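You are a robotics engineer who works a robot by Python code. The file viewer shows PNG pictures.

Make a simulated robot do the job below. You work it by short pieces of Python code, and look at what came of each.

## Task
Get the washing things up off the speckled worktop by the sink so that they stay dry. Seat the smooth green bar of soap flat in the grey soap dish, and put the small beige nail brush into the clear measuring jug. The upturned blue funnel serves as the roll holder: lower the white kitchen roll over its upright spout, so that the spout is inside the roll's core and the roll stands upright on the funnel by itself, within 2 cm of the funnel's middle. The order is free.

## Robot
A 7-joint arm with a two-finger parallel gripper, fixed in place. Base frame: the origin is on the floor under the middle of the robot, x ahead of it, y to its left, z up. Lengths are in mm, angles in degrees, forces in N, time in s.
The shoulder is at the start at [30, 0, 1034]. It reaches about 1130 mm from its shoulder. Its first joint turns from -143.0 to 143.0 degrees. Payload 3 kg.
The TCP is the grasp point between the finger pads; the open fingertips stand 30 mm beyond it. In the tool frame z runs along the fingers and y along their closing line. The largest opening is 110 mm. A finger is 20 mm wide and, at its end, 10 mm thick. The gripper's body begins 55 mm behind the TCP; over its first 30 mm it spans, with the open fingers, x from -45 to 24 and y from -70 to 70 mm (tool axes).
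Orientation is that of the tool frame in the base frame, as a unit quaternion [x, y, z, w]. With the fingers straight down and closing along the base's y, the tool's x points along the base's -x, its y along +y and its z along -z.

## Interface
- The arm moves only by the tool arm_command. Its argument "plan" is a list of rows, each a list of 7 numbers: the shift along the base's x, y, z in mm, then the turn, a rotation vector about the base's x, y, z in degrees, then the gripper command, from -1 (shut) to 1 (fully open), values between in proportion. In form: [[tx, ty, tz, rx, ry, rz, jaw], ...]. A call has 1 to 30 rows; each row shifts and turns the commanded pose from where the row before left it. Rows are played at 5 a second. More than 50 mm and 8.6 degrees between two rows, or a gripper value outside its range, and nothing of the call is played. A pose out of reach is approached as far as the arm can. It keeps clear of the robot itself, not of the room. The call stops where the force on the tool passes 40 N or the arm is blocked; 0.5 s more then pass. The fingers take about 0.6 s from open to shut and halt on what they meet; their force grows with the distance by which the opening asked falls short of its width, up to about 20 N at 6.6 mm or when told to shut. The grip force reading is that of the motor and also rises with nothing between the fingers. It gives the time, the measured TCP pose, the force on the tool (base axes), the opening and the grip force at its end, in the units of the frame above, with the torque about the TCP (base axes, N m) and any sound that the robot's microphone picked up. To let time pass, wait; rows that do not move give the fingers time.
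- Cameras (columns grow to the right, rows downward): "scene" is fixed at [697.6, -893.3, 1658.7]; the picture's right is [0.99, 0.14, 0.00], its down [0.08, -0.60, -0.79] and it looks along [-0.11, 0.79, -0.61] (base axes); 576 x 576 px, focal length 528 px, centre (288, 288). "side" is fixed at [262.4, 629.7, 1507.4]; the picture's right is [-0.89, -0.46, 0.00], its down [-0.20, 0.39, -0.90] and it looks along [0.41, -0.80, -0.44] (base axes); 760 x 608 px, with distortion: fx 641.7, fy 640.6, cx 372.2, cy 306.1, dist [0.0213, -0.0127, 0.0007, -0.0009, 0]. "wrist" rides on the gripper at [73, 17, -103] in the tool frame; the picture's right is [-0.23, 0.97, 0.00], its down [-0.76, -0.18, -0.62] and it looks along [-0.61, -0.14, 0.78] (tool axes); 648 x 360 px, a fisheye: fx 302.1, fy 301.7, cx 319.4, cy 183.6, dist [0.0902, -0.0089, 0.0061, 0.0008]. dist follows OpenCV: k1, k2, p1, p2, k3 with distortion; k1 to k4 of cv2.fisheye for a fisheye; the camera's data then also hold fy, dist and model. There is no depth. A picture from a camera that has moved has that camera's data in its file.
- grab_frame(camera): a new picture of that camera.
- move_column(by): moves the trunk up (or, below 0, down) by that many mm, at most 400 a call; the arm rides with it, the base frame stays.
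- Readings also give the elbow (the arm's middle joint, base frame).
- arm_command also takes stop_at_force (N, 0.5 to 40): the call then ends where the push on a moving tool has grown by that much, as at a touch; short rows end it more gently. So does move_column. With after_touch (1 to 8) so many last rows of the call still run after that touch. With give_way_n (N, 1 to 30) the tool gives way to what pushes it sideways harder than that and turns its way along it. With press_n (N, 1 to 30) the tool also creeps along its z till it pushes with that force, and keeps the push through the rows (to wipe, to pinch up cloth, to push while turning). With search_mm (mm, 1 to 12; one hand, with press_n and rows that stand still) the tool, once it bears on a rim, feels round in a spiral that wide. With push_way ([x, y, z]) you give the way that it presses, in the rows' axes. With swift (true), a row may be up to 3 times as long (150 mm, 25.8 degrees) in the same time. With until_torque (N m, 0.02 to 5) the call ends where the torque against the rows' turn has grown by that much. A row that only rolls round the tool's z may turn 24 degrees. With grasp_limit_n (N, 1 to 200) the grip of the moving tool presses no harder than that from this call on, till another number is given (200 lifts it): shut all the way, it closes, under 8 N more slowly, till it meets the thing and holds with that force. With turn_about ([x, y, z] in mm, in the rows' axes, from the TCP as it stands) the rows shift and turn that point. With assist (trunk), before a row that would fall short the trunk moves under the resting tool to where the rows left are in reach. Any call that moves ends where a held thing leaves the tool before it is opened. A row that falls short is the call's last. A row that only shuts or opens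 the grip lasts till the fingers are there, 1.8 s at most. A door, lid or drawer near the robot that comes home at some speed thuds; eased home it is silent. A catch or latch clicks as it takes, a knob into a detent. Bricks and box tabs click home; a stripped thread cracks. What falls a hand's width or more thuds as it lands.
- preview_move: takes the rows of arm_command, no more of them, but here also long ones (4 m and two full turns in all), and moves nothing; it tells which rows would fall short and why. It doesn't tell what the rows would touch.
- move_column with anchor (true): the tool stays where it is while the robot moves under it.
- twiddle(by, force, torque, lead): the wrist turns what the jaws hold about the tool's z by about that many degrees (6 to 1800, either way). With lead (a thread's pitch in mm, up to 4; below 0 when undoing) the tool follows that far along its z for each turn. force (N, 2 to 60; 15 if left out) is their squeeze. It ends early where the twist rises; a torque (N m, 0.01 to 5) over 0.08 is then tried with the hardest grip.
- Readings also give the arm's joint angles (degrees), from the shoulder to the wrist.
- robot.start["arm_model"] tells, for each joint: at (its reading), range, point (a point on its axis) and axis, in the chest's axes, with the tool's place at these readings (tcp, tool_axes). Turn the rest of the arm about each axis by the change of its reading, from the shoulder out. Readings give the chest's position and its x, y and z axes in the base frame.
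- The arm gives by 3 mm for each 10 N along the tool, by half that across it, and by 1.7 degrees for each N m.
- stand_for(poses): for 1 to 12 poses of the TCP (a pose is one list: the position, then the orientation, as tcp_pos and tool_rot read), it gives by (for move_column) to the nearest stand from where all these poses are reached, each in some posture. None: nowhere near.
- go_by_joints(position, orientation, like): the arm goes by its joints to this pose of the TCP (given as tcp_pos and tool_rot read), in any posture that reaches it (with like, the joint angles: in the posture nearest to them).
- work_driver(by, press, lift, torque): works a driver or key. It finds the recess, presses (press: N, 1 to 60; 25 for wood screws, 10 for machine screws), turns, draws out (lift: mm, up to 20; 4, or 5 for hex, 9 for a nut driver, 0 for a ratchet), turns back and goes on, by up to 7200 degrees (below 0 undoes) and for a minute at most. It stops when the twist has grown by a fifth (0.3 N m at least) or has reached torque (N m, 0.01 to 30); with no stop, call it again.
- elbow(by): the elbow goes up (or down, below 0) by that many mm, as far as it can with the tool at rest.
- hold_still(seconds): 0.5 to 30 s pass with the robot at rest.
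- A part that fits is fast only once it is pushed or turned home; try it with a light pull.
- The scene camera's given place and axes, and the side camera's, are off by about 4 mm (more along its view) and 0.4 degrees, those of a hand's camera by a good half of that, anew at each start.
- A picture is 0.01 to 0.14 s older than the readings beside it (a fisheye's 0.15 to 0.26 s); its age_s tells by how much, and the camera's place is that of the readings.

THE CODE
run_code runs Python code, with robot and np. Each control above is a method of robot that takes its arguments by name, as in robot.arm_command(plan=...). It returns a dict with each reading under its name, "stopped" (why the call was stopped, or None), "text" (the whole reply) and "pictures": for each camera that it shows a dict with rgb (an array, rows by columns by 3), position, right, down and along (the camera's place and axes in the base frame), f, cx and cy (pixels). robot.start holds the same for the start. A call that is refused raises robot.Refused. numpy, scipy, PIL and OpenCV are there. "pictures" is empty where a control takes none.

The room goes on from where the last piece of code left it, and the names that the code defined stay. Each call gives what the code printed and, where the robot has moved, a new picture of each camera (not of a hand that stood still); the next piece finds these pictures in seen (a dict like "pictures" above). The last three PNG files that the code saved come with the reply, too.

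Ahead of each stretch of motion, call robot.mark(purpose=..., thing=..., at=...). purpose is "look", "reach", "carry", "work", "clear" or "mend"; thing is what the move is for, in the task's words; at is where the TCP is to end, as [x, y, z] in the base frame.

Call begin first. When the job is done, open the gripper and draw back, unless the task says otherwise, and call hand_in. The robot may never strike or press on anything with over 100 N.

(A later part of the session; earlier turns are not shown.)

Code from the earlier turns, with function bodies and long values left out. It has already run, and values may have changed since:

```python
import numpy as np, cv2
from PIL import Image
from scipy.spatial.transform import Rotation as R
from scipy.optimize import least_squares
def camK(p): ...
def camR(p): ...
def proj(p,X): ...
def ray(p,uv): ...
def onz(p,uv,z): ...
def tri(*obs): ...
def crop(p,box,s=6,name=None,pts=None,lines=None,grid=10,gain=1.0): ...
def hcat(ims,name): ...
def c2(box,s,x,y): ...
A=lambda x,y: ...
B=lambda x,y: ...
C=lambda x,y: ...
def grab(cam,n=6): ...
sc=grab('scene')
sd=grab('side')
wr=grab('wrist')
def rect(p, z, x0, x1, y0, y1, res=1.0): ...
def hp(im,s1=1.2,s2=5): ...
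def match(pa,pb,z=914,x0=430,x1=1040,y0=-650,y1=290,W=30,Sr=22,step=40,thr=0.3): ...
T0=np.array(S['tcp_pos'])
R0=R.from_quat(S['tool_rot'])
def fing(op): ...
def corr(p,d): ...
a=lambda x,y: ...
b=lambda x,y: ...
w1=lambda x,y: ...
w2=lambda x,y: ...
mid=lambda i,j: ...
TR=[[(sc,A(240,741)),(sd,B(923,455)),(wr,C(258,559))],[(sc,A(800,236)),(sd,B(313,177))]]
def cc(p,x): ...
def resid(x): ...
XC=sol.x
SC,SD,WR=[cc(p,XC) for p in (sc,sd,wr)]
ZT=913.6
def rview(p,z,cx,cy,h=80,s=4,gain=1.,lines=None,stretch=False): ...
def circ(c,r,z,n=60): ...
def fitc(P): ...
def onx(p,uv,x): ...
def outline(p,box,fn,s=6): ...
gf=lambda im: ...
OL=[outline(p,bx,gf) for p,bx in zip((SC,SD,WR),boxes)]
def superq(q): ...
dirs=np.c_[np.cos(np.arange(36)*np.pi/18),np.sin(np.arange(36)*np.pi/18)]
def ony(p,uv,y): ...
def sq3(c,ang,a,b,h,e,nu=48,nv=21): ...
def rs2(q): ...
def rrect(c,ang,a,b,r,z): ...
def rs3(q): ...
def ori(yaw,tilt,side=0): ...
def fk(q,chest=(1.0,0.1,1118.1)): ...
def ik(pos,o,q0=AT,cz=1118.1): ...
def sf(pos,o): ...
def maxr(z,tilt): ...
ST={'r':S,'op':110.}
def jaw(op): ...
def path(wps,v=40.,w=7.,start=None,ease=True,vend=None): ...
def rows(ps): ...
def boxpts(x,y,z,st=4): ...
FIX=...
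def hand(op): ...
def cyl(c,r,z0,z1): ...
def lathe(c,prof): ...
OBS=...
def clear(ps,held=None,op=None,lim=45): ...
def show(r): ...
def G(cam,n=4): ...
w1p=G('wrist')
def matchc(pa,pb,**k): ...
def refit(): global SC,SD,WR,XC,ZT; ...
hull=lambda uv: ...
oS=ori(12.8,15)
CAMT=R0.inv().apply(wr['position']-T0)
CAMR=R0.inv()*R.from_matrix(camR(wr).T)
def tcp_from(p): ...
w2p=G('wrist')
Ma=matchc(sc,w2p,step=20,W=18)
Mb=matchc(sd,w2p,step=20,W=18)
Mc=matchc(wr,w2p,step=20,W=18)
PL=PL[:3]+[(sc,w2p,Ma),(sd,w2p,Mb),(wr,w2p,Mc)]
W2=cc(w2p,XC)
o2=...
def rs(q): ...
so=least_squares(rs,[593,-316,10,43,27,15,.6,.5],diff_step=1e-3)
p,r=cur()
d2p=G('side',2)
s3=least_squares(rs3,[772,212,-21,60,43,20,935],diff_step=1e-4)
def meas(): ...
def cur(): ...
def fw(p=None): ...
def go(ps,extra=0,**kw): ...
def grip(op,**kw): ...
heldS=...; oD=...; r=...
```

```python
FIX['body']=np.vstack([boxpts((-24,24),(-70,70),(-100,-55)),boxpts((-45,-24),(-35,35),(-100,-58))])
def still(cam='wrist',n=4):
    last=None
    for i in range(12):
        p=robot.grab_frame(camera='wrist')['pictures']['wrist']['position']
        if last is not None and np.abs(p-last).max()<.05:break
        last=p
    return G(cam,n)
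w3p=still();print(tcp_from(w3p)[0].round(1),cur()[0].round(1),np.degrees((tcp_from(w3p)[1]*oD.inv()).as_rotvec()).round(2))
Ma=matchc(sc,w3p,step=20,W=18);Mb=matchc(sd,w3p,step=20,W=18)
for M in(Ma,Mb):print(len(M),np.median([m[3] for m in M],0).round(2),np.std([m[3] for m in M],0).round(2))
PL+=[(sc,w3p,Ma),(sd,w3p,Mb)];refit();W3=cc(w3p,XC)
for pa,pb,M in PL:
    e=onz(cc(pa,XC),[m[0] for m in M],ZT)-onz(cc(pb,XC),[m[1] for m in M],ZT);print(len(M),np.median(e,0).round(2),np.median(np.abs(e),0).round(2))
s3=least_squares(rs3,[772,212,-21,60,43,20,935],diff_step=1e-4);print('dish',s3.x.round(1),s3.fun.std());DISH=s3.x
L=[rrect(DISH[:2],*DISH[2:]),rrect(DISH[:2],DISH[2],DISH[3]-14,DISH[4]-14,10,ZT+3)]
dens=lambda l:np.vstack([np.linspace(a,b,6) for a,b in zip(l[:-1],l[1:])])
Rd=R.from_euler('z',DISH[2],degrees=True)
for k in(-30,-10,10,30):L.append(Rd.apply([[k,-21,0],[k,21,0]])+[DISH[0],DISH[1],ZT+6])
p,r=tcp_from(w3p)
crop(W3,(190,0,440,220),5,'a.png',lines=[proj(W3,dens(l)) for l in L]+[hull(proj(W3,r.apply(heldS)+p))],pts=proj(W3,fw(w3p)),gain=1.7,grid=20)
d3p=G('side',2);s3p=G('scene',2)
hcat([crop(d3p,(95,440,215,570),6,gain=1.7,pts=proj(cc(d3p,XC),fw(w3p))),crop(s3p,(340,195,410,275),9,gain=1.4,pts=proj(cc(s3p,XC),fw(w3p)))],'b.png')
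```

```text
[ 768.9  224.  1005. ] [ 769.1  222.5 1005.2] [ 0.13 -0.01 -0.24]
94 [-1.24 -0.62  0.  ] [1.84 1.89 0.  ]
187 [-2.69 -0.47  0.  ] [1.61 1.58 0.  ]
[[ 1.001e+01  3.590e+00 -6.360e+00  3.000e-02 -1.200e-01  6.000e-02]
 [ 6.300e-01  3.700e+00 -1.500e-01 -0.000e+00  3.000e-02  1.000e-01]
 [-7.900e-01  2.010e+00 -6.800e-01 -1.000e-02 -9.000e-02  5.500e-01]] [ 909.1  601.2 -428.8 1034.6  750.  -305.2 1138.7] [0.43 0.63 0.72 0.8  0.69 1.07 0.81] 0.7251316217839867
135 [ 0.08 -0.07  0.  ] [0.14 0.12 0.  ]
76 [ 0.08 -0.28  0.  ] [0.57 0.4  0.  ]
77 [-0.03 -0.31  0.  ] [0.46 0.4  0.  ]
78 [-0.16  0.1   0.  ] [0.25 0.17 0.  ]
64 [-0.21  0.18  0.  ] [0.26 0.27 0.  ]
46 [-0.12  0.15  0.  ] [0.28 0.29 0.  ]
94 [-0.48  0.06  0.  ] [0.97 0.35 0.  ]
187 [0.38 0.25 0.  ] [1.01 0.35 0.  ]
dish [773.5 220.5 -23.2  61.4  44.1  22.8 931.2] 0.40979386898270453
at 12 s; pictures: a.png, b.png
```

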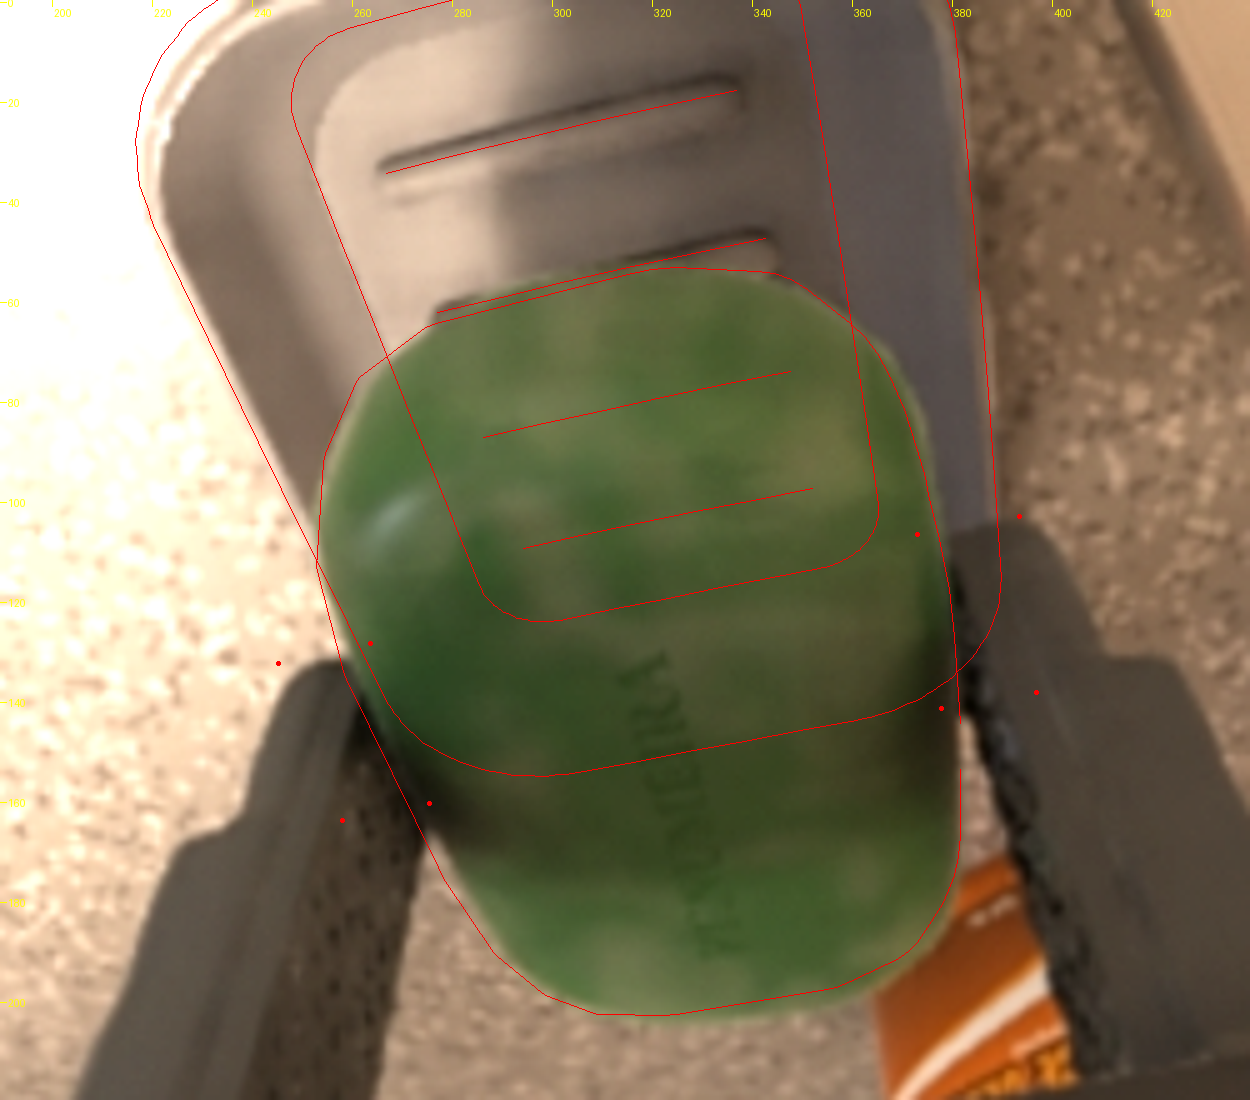

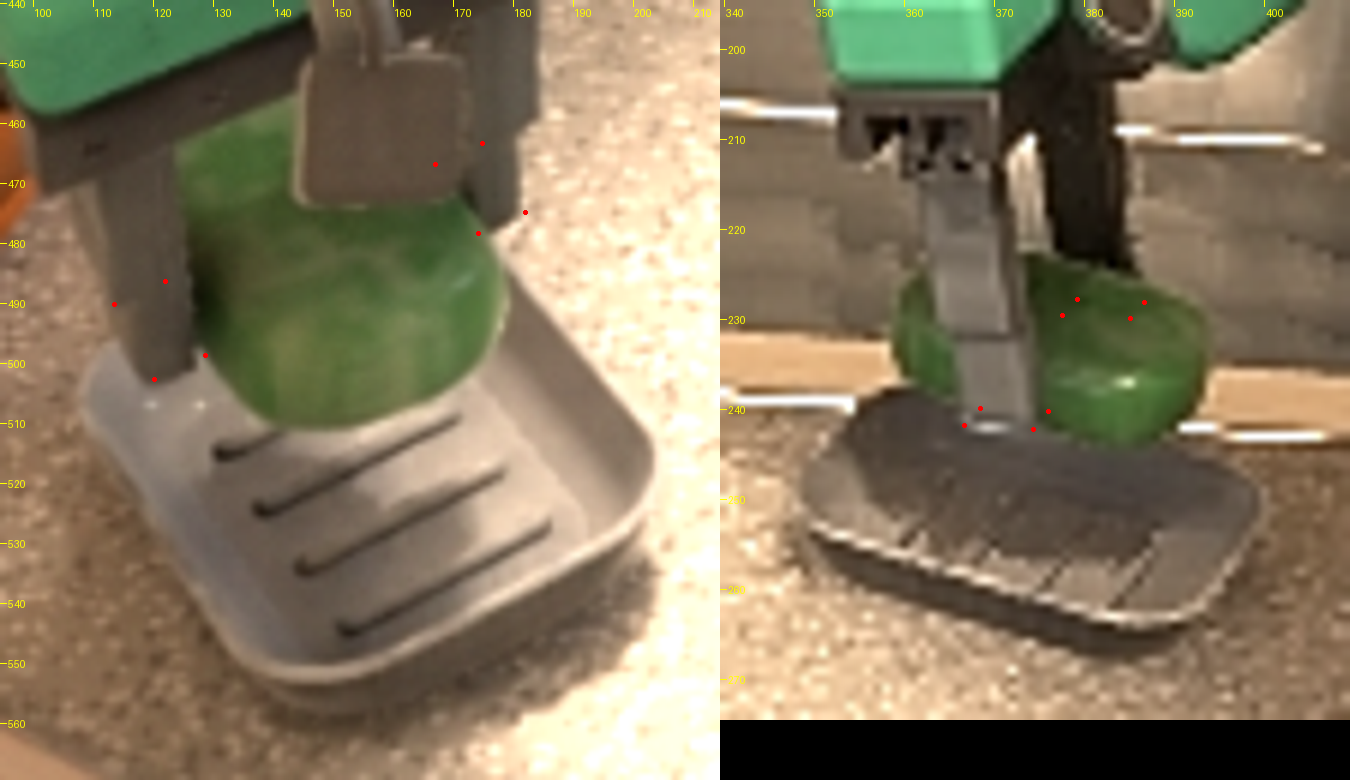

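```python
p0,o0=cur();tgt=p0+[-1.5,-1.8,-50.7]
dz=np.cumsum([5,5,5,5,5,5,5,4.5,3.7,3,2,1.5,1]);fr=np.minimum(1,dz/25)
ps=[(p0,o0,0)]+[(p0+[-1.5*f,-1.8*f,-d],o0,0) for d,f in zip(dz,fr)]
robot.mark(purpose='carry',thing='green bar of soap into the grey soap dish',at=[float(v) for v in tgt.round(1)])
r=go(ps,stop_at_force=2.5)
w4p=still();d4p=G('side',2);s4p=G('scene',2)
hcat([crop(d4p,(95,450,215,570),6,gain=1.7),crop(s4p,(340,205,410,275),9,gain=1.4)],'b.png')
crop(w4p,(170,10,470,230),4,'a.png',gain=1.7,grid=20)
```

```text
time: 14.7
tcp_pos: [766.4, 219.9, 956.8]
tool_rot: [0.2, 0.971, -0.026, 0.126]
ft_force: [-0.7, -0.7, -1.2]
torque: [0.03, -0.03, 0.0]
opening: 54.9
gripper_force: 11.0
joint angles: [9.1, 27.1, -20.2, 3.0, -6.8, 25.3, 55.8]
elbow: [504.2, 135.6, 1255.7]
joints allow a turn about the tool's z of: [120.0, -220.0]
trunk travel left (down, up): [-412.0, 78.0]
chest position: [1.6, -0.7, 1116.4]
chest axes: [[1.0, 0.0, -0.0009], [0.0, 1.0, 0.0], [0.0009, 0.0, 1.0]]
stopped in row 13: the force on the tool changed by as much as was asked; the commanded pose now lies on the row's line, as far along as the tool got
err [-1.2 -0.8  2.3] [ 0.08  0.2  -0.18]
at 15 s; pictures: scene, wrist, side, b.png, a.png
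```

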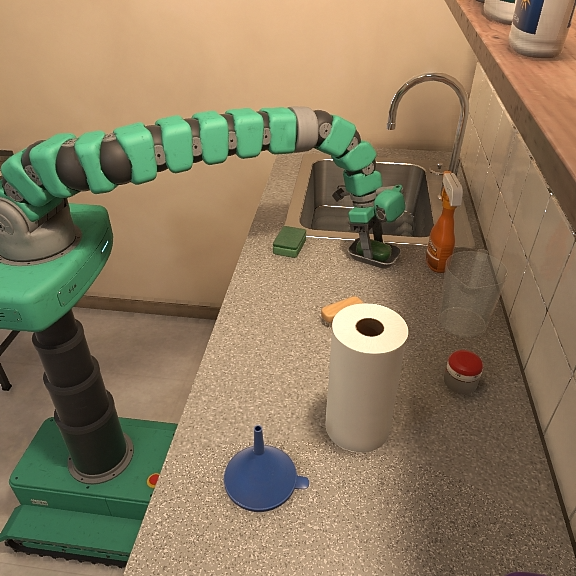

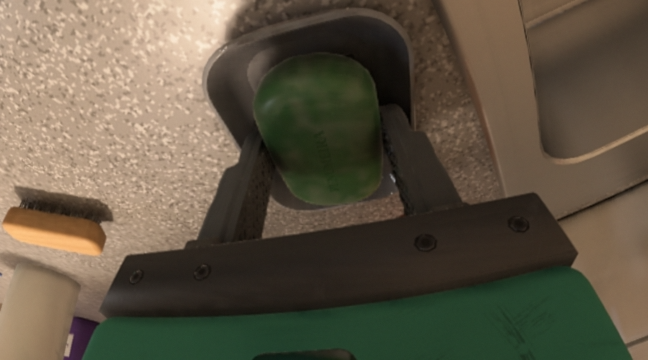

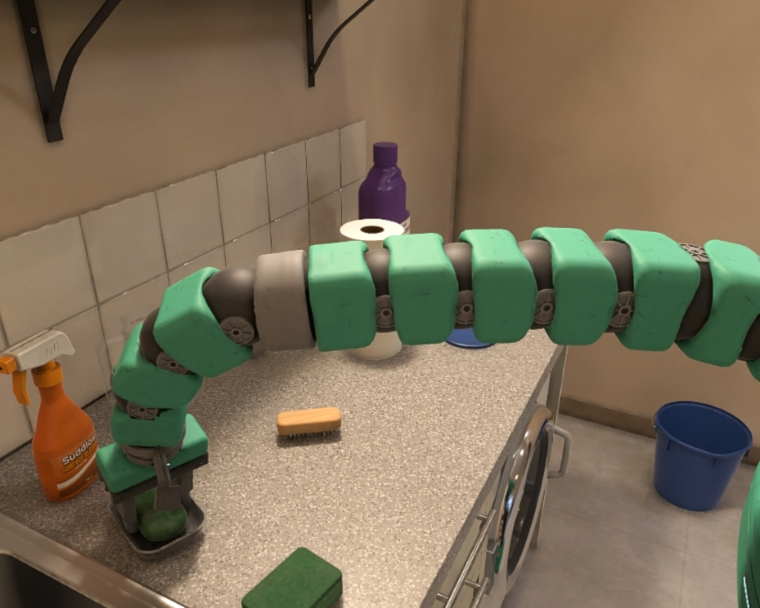

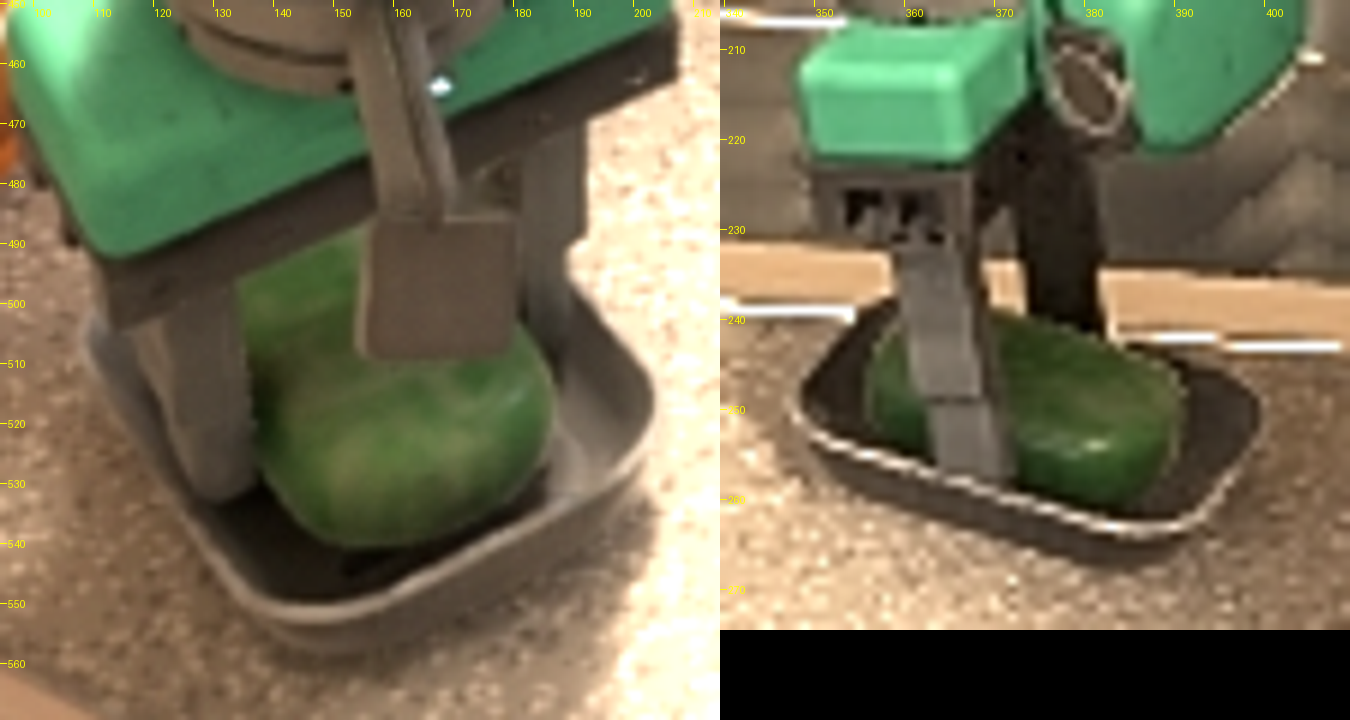

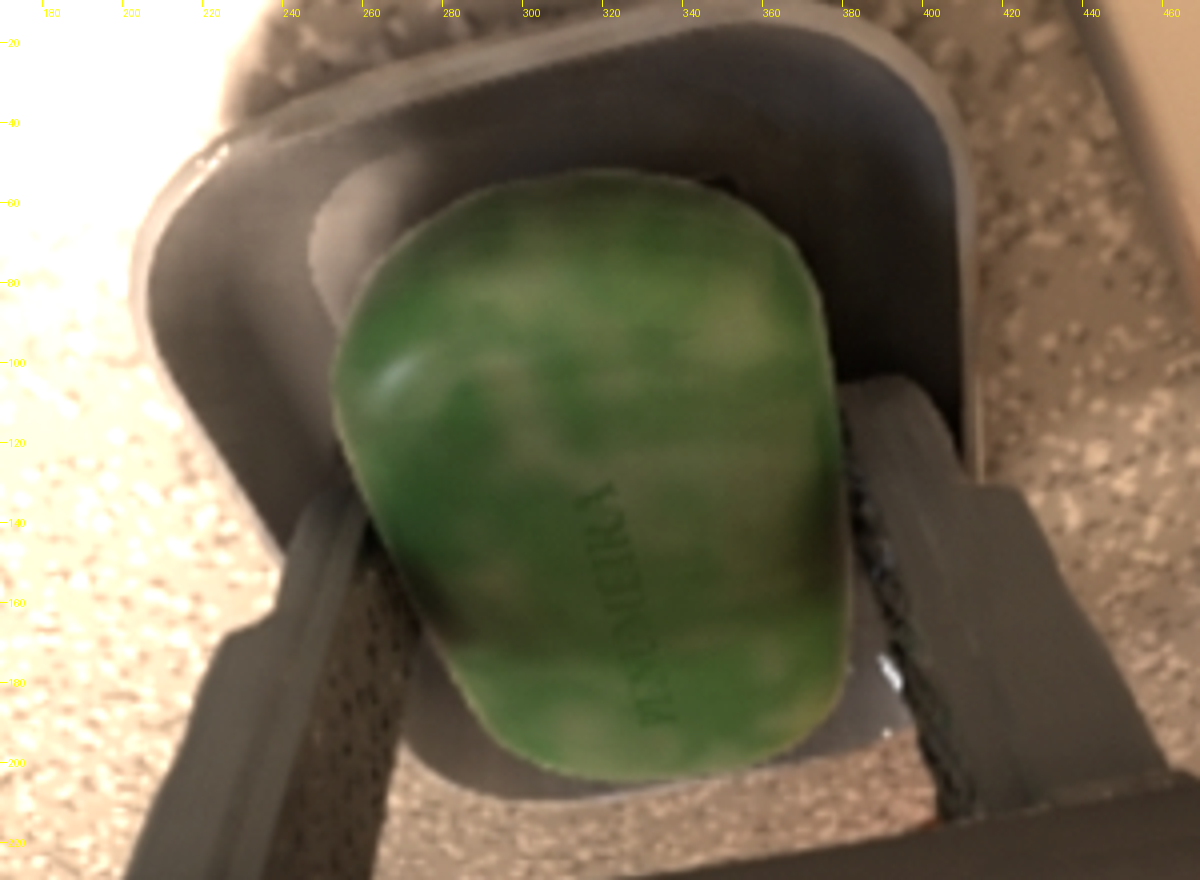

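```python
W2,W3,W4=[cc(p,XC) for p in(w2p,w3p,w4p)]
of=lambda im:cv2.morphologyEx(((im[...,0]>1.85*im[...,2])&(im[...,0]>75)).astype(np.uint8),cv2.MORPH_OPEN,np.ones((17,17),np.uint8))
VB=[(SD,(268,398,350,445)),(W2,(572,186,632,254)),(W3,(15,150,128,218)),(W4,(0,195,115,264))]
OB=[outline(p,b,of) for p,b in VB]
def bmodel(q):
    cx,cy,ang,a,b,z0,z1=q
    return np.vstack([rrect((cx,cy),ang,a-i,b-i,10-i,z) for i,z in((0.5,z0),(0,z0+1),(0,z1-3),(1,z1-1),(3,z1))])
def rsb(q): P=bmodel(q);return np.concatenate([(proj(p,P)@dirs.T).max(0)-(o@dirs.T).max(0) for (p,_),o in zip(VB,OB)])
sb=least_squares(rsb,[707,-22,36,46,17,923,940],diff_step=1e-4,loss='soft_l1');print(sb.x.round(1),sb.fun.std())
ims=[crop(p,b,5,lines=[hull(proj(p,bmodel(sb.x)))],pts=o) for (p,b),o in zip(VB,OB)]+[crop(SC,(310,285,375,335),6,lines=[hull(proj(SC,bmodel(sb.x)))])]
hcat(ims[:2]+ims[4:],'a.png');hcat(ims[2:4],'b.png')
# jug: re-triangulate the circles that matched under the first calibration
X1=np.array([3.74,2.7,-1.56,.07,-.41,-.05,.11,-.76,9.77,.03,-.17,-.05,0,0,0,0,0,0])
oc=[cc(sc,X1),cc(sd,X1)]
for cs,rr,z in [([(959.5,-11),(959.5,-8.5)],56.5,1056),([(961.5,-9),(961,-9)],47.5,917)]:
    UV=[proj(p,circ(c,rr,z)) for p,c in zip(oc,cs)]
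    f=lambda q:np.concatenate([np.hypot(*(onz(p,uv,q[3])[:,:2]-q[:2]).T)-q[2] for p,uv in zip((SC,SD),UV)])
    s=least_squares(f,[960,-5,rr,z]);print('jug',s.x.round(1),s.fun.std())
i1=[rview(p,912,963,-3,80,4,stretch=True,lines=[circ((963,-3),48,0)]) for p in (SC,SD)];i2=[rview(p,1052.5,963,-3,80,4,stretch=True,lines=[circ((963,-3),57,0)]) for p in (SC,SD)]
Image.fromarray(np.vstack([np.hstack(i1),np.hstack(i2)])).save('c.png')
```

```text
[707.8 -20.9  36.9  46.   17.4 924.6 943.8] 1.3983840335988855
jug [ 963.7   -3.3   57.1 1051.8] 0.222328391929386
jug [964.5  -2.7  47.9 912.3] 0.23313998356462692
at 15 s; pictures: a.png, b.png, c.png
```

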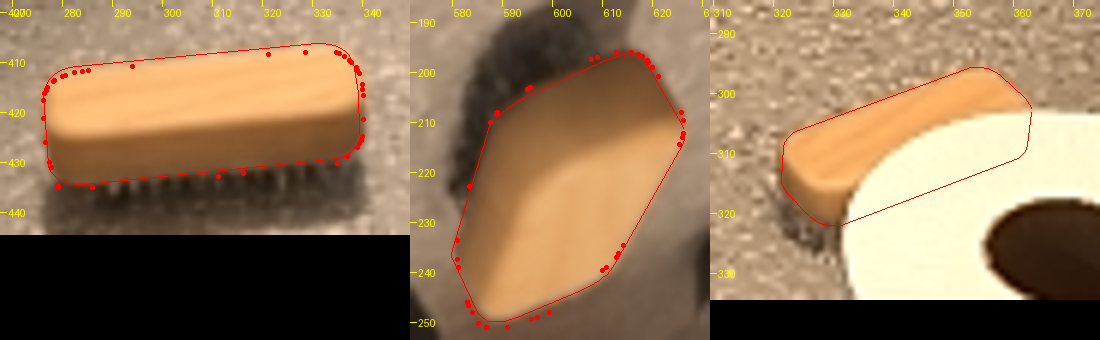

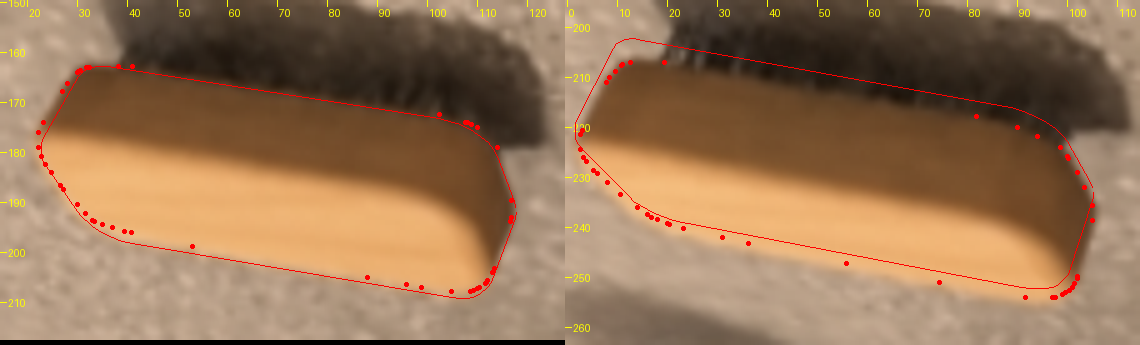

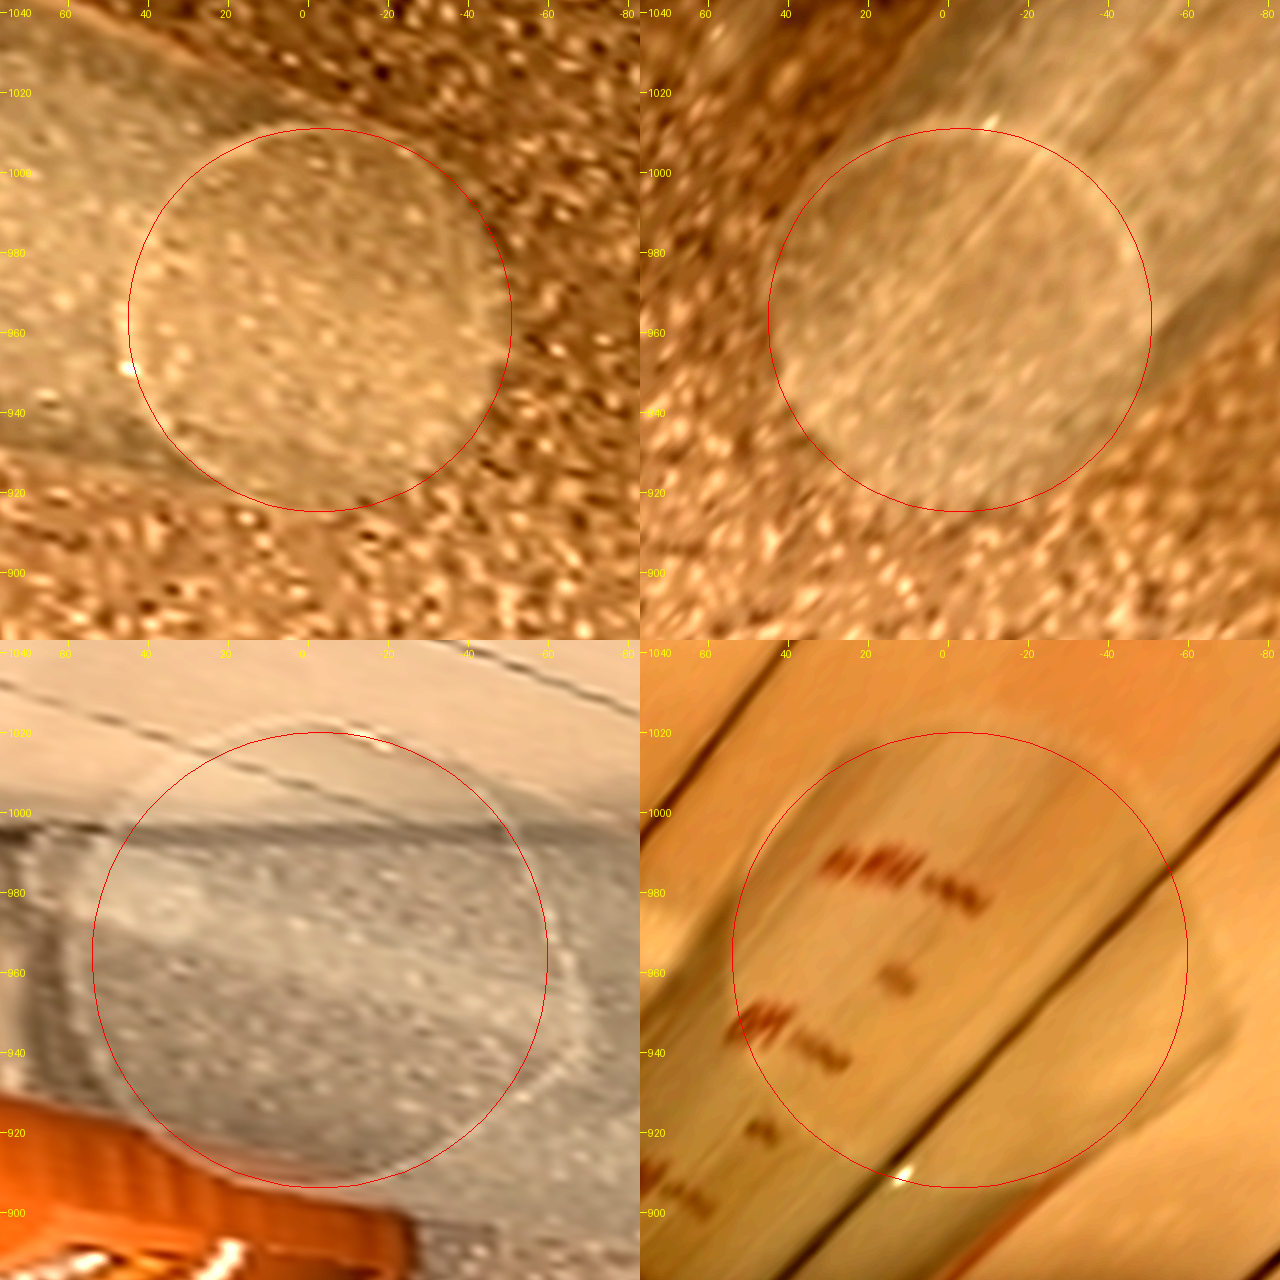

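```python
JUG=np.array([964.3,-3]);OBS['jug']=lathe(JUG,[(47.5,912),(57,1054)]);OBS['spray']=cyl((927,219),50,ZT,1136);OBS['dish']=cyl(DISH[:2],65,ZT,931.5)
ROLL=XC[22:24].copy();FUN=XC[19:21].copy();OBS['roll']=cyl(ROLL,55,ZT,1139)
BR=np.array([707.5,-21,932.5]);BA=36.3;ub=np.array([np.cos(np.radians(BA)),np.sin(np.radians(BA)),0])
brushW=np.vstack([dens(rrect(BR[:2],BA,46,17,9,z)) for z in(923.5,932,941)]+[dens(rrect(BR[:2],BA,41,14,4,ZT))])
for tg in(0,-5,-10,-15):
    o=ori(BA,tg);g=BR+30*ub-22*o.apply([0,0,1])
    print(tg,g.round(1),sf(g,o),sf(g+[12,0,0],o),sf(g+[0,0,60],o),clear([(g,o,55)],lim=60))
for z in(1040,1150):print(z,[(tl,maxr(z,tl)[0]) for tl in(42,46,50,54)])
for tg in(0,-5,-10):
    o=ori(BA,tg);g=BR+30*ub-22*o.apply([0,0,1]);hb=o.inv().apply(brushW-g)
    Pn=np.vstack([hb,hand(44)['fing'],boxpts((10,24),(-70,70),(-70,-55))])
    for tp in(42,46,50,54):
        Wp=ori(0,tp).apply(Pn);best=None
        for z in range(1020,1090,2):
            c=[(OBS['jug'](Wp+[x,-3,z]).min(),x) for x in range(940,985,2) if (np.hypot(*((Wp[:len(hb)]+[x,-3,z])[:,:2]-JUG).T).max()<55)]
            if c and max(c)[0]>=7.5:best=(z,[x for d,x in c if d>=7.5],round(Wp[:len(hb),2].min()+z-912));break
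        print(tg,tp,best)
```

```text
0 [731.7  -3.2 954.5] 0.0 0.0 0.0 {('pod', 'jug'): (42.4, 0), ('fing', 'table'): (15.4, 0)}
-5 [733.2  -2.1 954.4] 0.0 0.0 0.0 {('pod', 'jug'): (33.6, 0), ('fing', 'table'): (14.6, 0)}
-10 [734.8  -1.  954.2] 0.0 0.0 0.0 {('pod', 'jug'): (23.7, 0), ('fing', 'table'): (13.8, 0)}
-15 [7.363e+02 1.000e-01 9.538e+02] 0.0 0.0 0.0 {('pod', 'jug'): (14.1, 0), ('fing', 'table'): (13.1, 0)}
1040 [(42, 961), (46, 973), (50, 982), (54, 995)]
1150 [(42, 944), (46, 961), (50, 973), (54, 986)]
0 42 (1038, [970], 45)
0 46 (1042, [964, 966, 968], 47)
0 50 (1044, [962], 48)
0 54 (1048, [962], 52)
-5 42 (1038, [966, 968, 970], 42)
-5 46 (1042, [962, 964, 966, 968], 45)
-5 50 (1044, [962], 46)
-5 54 (1048, [962], 50)
-10 42 (1038, [962, 964, 966, 968, 970], 39)
-10 46 (1042, [962, 964, 966, 968], 43)
-10 50 (1044, [962], 45)
-10 54 (1048, [962], 49)
at 15 s; pictures: scene, wrist, side
```

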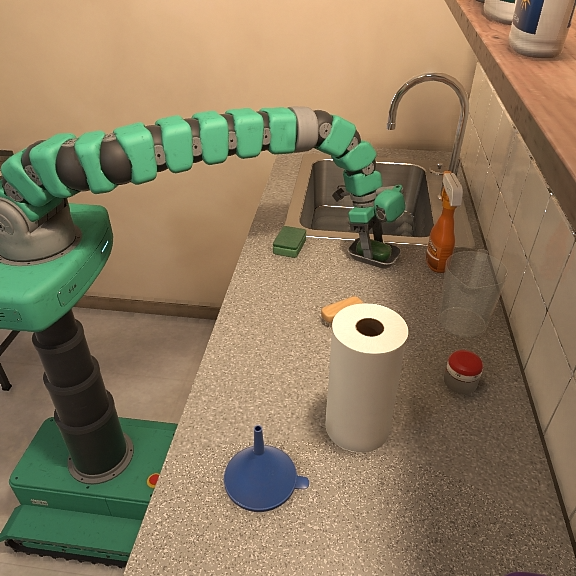

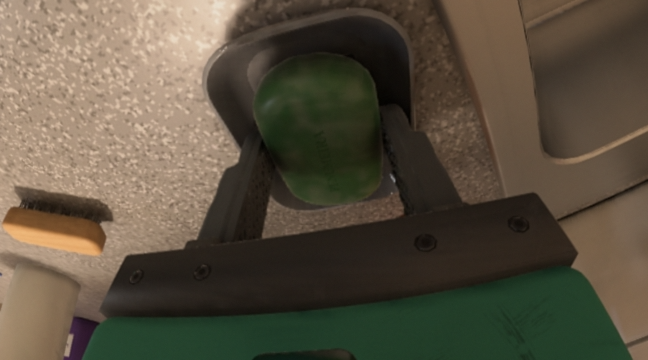

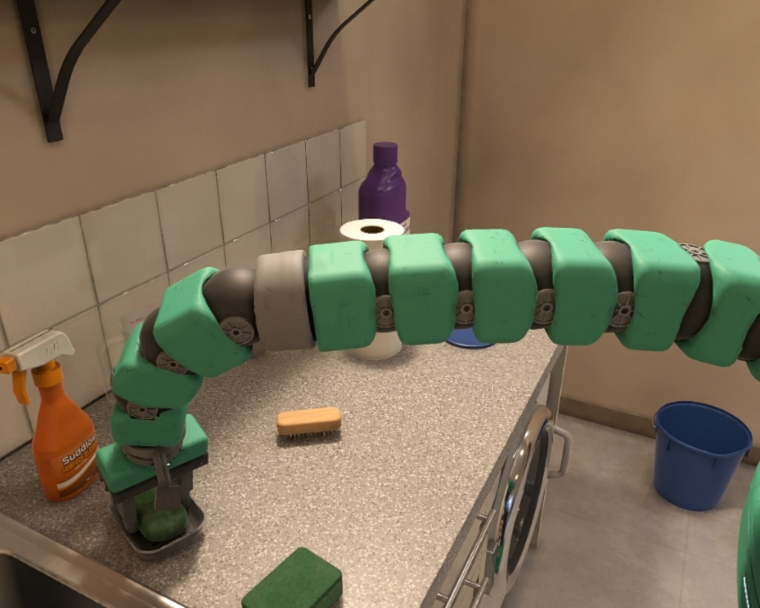

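```python
ST['cmd']=(np.array([767.6,220.7,956.8]),oD)
oB=ori(BA,-10);gB=BR+32*ub-23.5*oB.apply([0,0,1]);p0=cur()[0]
psA=path([(p0+[0,0,14],oD,60),(p0+[-6,-3,48],oD,60),((738,110,1025),ori(5,4),60),(gB+[-2,12,62],ori(34,-9),60),(gB+[0,0,38],oB,60)],v=34,w=7,start=(p0,oD,60),vend=.3)
print(len(psA),clear(psA));print(np.array(rows(psA)).round(1))
hb=oB.inv().apply(brushW-gB)
oJ=ori(0,45);gJ=np.array([962,-3,1039.])
psB=path([(gB+[-3,0,40],ori(35,-7),0),((800,-3,1110),ori(15,24),0),((895,-3,1162),ori(2,44),0),((958,-3,1150),ori(0,50),0)],v=36,start=(gB,oB,0),vend=.3)
print(len(psB),clear(psB,hb,34))
print(robot.preview_move(plan=rows(psA+[(gB,oB,60)]))['text'])
print(robot.preview_move(plan=rows(psA[::3]+psB+[(gJ,oJ,0)]))['text'])
```

```text
16 {('fing', 'table'): (16.1, 0), ('fing', 'dish'): (-6.3, 0), ('pod', 'jug'): (31.4, 15)}
[[  0.    0.   10.7   0.    0.    0.    0.1]
 [ -2.1  -0.9  22.3   0.    0.    0.    0.1]
 [ -9.6 -14.6  22.9   0.2   1.    2.7   0.1]
 [ -6.7 -25.4   6.    0.5   2.5   6.5   0.1]
 [ -5.  -24.4   3.4   0.5   2.5   6.5   0.1]
 [ -3.9 -23.9   2.1   0.3   2.5   6.5   0.1]
 [ -2.4 -23.5   0.8   0.1   2.6   6.4   0.1]
 [ -1.1 -21.8  -0.3  -0.5   2.7   6.4   0.1]
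 [ -0.9 -20.5  -0.8  -0.9   2.7   6.4   0.1]
 [ -0.6 -18.6  -1.2  -1.    2.5   5.8   0.1]
 [ -0.4 -16.   -1.6  -1.    2.    4.9   0.1]
 [ -0.2 -14.3  -2.4  -0.8   1.6   3.9   0.1]
 [  0.6 -10.8  -9.2  -0.5   0.9   2.3   0.1]
 [  0.9  -3.8 -10.2  -0.2   0.2   0.7   0.1]
 [  0.5  -1.8  -5.6  -0.1   0.1   0.3   0.1]]
17 {('pod', 'jug'): (22.0, 0), ('fing', 'table'): (15.3, 0), ('held', 'table'): (0.0, 0), ('held', 'jug'): (19.1, 13)}
every row is in reach
every row is in reach
at 15 s; pictures: scene, wrist, side
```

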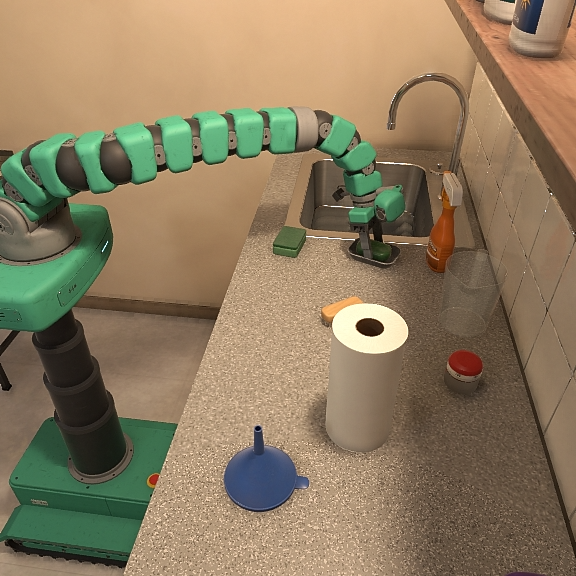

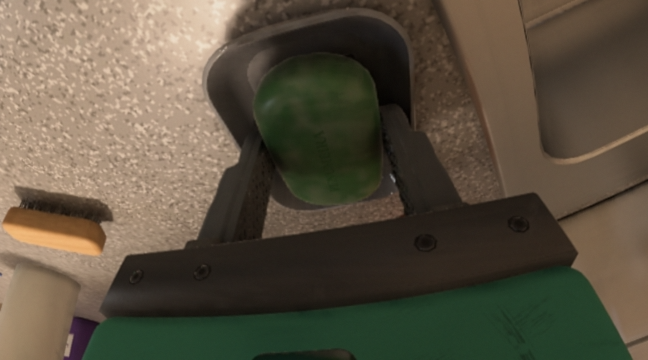

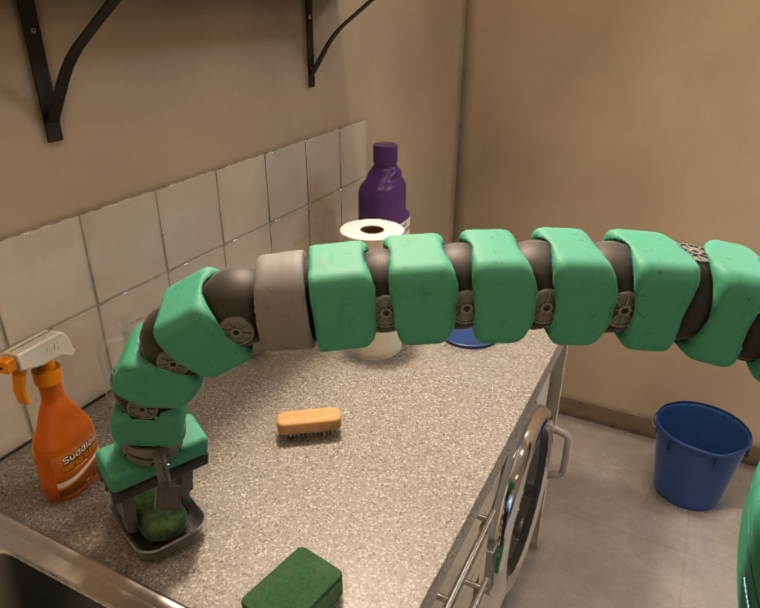

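```python
robot.mark(purpose='clear',thing='green bar of soap in the grey soap dish',at=[float(v) for v in (p0+[0,0,36]).round(1)])
r=grip(59.5)
if r['opening']<58:
    r=grip(59.5)
w5p=G('wrist',2);crop(w5p,(170,10,470,230),3,'a.png',gain=1.7,grid=20)
if r['opening']>57.5:
    r=go([(p0,oD,59.5)]+[(p0+[0,0,h],oD,59.5) for h in(4,12,24,36)])
    p1=cur()[0]
    psA=path([(p1+[-5,-10,22],ori(-21,14),59.5),((738,110,1027),ori(5,4),59.5),(gB+[-2,12,62],ori(34,-9),59.5),(gB+[0,0,38],oB,59.5)],v=34,w=7,vend=.3)
    robot.mark(purpose='reach',thing='small beige nail brush',at=[float(v) for v in gB.round(1)])
    if r['stopped'] is None: r=go(psA)
```

```text
time: 15.5
tcp_pos: [766.1, 219.7, 956.9]
tool_rot: [0.2, 0.972, -0.025, 0.125]
ft_force: [-0.8, 0.9, -0.5]
mean force: [-0.36, -0.41, -0.66]
torque: [0.04, -0.02, 0.03]
opening: 57.5
gripper_force: 0.1
joint angles: [9.2, 27.1, -20.2, 3.0, -6.6, 25.3, 55.7]
elbow: [505.5, 137.9, 1255.7]
joints allow a turn about the tool's z of: [120.0, -220.0]
trunk travel left (down, up): [-412.0, 78.0]
chest position: [1.5, -0.7, 1116.4]
chest axes: [[1.0, 0.0, -0.0008], [0.0, 1.0, 0.0], [0.0008, 0.0, 1.0]]
time: 15.8
tcp_pos: [766.1, 219.7, 956.9]
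tool_rot: [0.2, 0.972, -0.025, 0.125]
ft_force: [-0.6, -0.8, 0.2]
mean force: [0.0, -0.25, -0.42]
torque: [0.05, -0.03, -0.01]
opening: 57.5
gripper_force: 0.0
joint angles: [9.2, 27.1, -20.2, 3.0, -6.6, 25.3, 55.7]
elbow: [505.5, 137.9, 1255.7]
joints allow a turn about the tool's z of: [120.0, -220.0]
trunk travel left (down, up): [-412.0, 78.0]
chest position: [1.5, -0.7, 1116.4]
chest axes: [[1.0, 0.0, -0.0008], [0.0, 1.0, 0.0], [0.0008, 0.0, 1.0]]
at 16 s; pictures: scene, wrist, side, a.png
```

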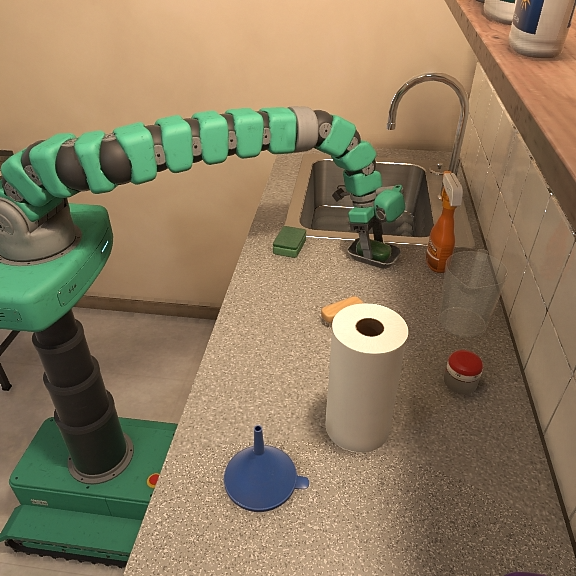

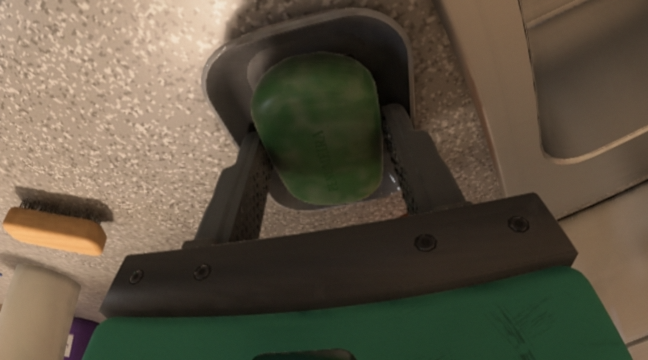

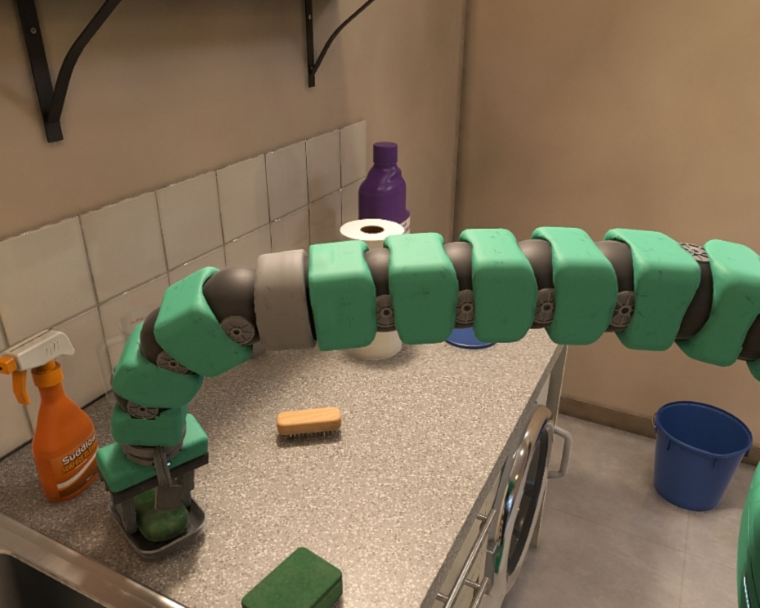

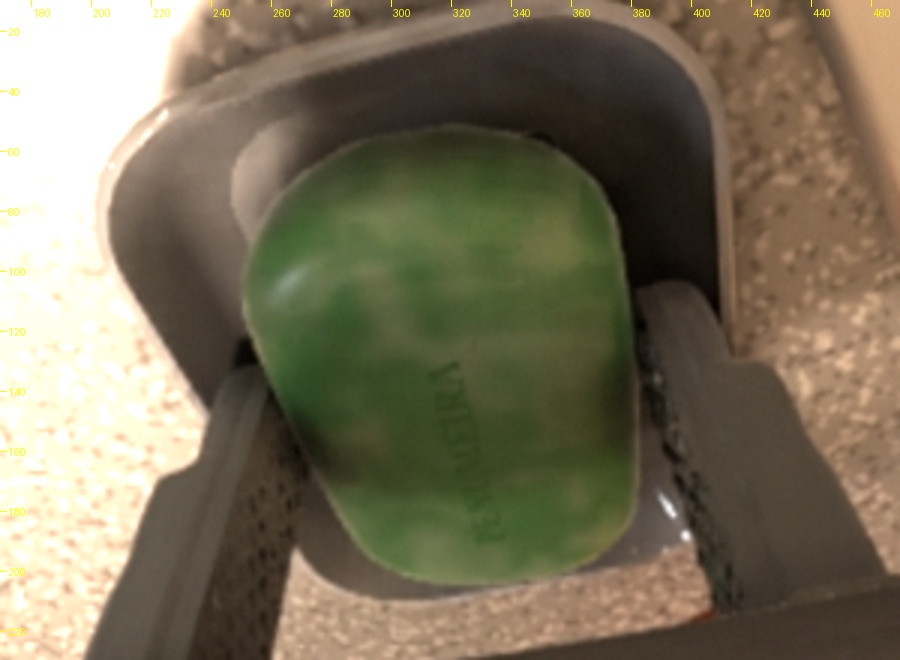

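```python
r=go([(p0,oD,59.5)]+[(p0+[0,0,h],oD,59.5) for h in(3,10,22,36)])
d5p=G('side',2);s5p=G('scene',2)
hcat([crop(d5p,(95,450,215,570),6,gain=1.7),crop(s5p,(340,205,410,275),9,gain=1.4)],'b.png')
```

```text
time: 17.2
tcp_pos: [767.0, 219.9, 995.0]
tool_rot: [0.2, 0.971, -0.026, 0.126]
ft_force: [-0.7, 0.7, -1.0]
torque: [0.01, 0.02, -0.02]
opening: 59.1
gripper_force: 0.2
joint angles: [9.2, 26.2, -20.1, 2.5, -4.8, 26.6, 54.7]
elbow: [500.8, 136.1, 1279.8]
joints allow a turn about the tool's z of: [120.0, -220.0]
trunk travel left (down, up): [-412.0, 78.0]
chest position: [1.4, -0.7, 1116.4]
chest axes: [[1.0, 0.0, -0.0007], [0.0, 1.0, 0.0], [0.0007, 0.0, 1.0]]
err [-0.6 -0.8  2.2] [ 0.08  0.2  -0.18]
at 17 s; pictures: scene, wrist, side, b.png
```

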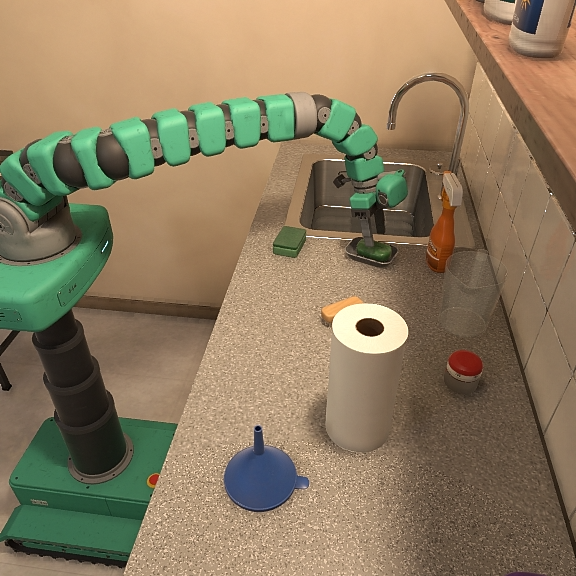

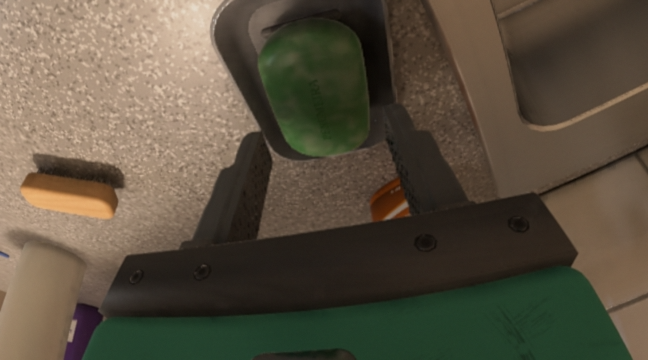

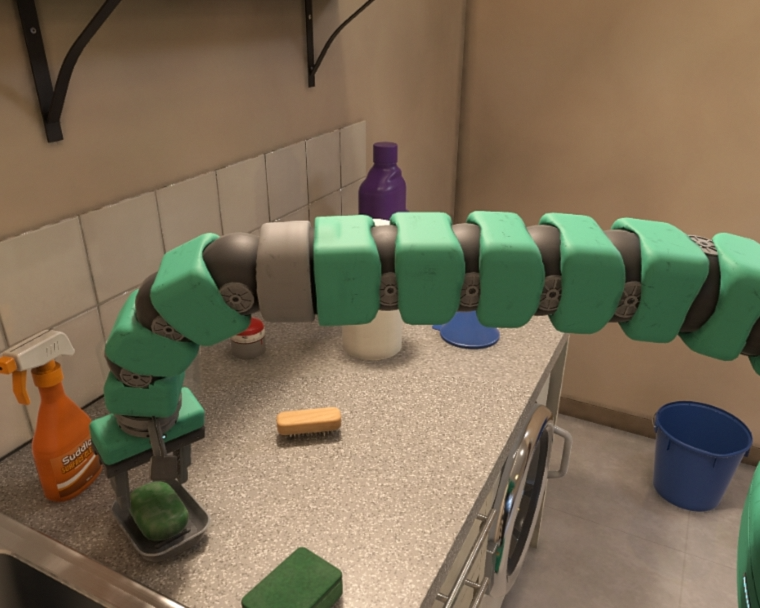

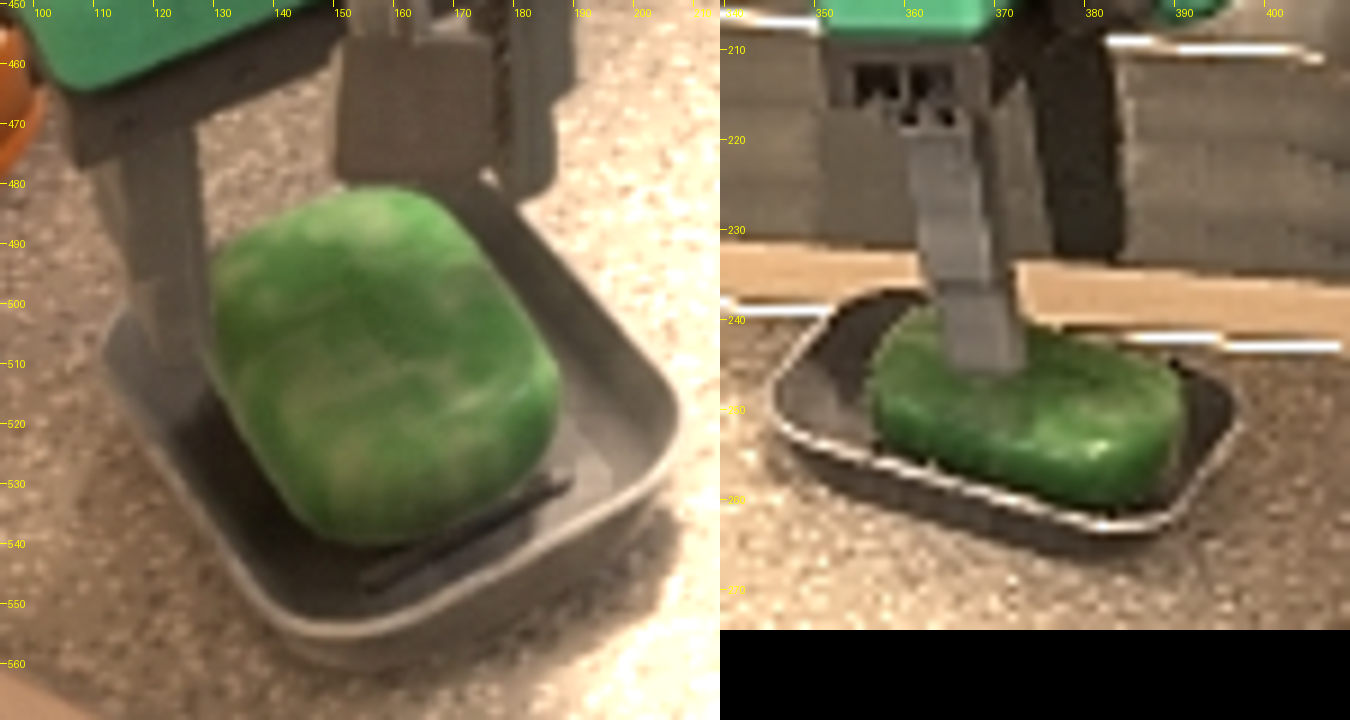

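```python
w6p=still();print(tcp_from(w6p)[0].round(1));W6=cc(w6p,XC);D5=cc(d5p,XC);S5=cc(s5p,XC)
VS=[(W6,(245,5,380,165)),(D5,(120,472,195,548)),(S5,(350,232,398,268))]
OS=[outline(p,b,gf) for p,b in VS]
S0=superq([0,0,0,43.5,27.7,16,.63,.58])-[0,0,ZT+16]
sm=lambda q:R.from_euler('ZYX',q[3:6],degrees=True).apply(S0)+q[:3]
f=lambda q:np.concatenate([(proj(p,sm(q))@dirs.T).max(0)-(o@dirs.T).max(0) for (p,_),o in zip(VS,OS)])
s=least_squares(f,[774,219,932,-23,.5,.5],diff_step=None,x_scale=1);print(s.x.round(1),s.fun.std())
hcat([crop(p,b,k,lines=[hull(proj(p,sm(s.x)))],pts=o,gain=1.6) for (p,b),o,k in zip(VS,OS,(4,6,8))],'a.png')
```

```text
[766.7 220.6 994.7]
[772.9 218.2 934.1 -25.5  -1.8   1.8] 1.075266525929764
at 17 s; pictures: a.png
```

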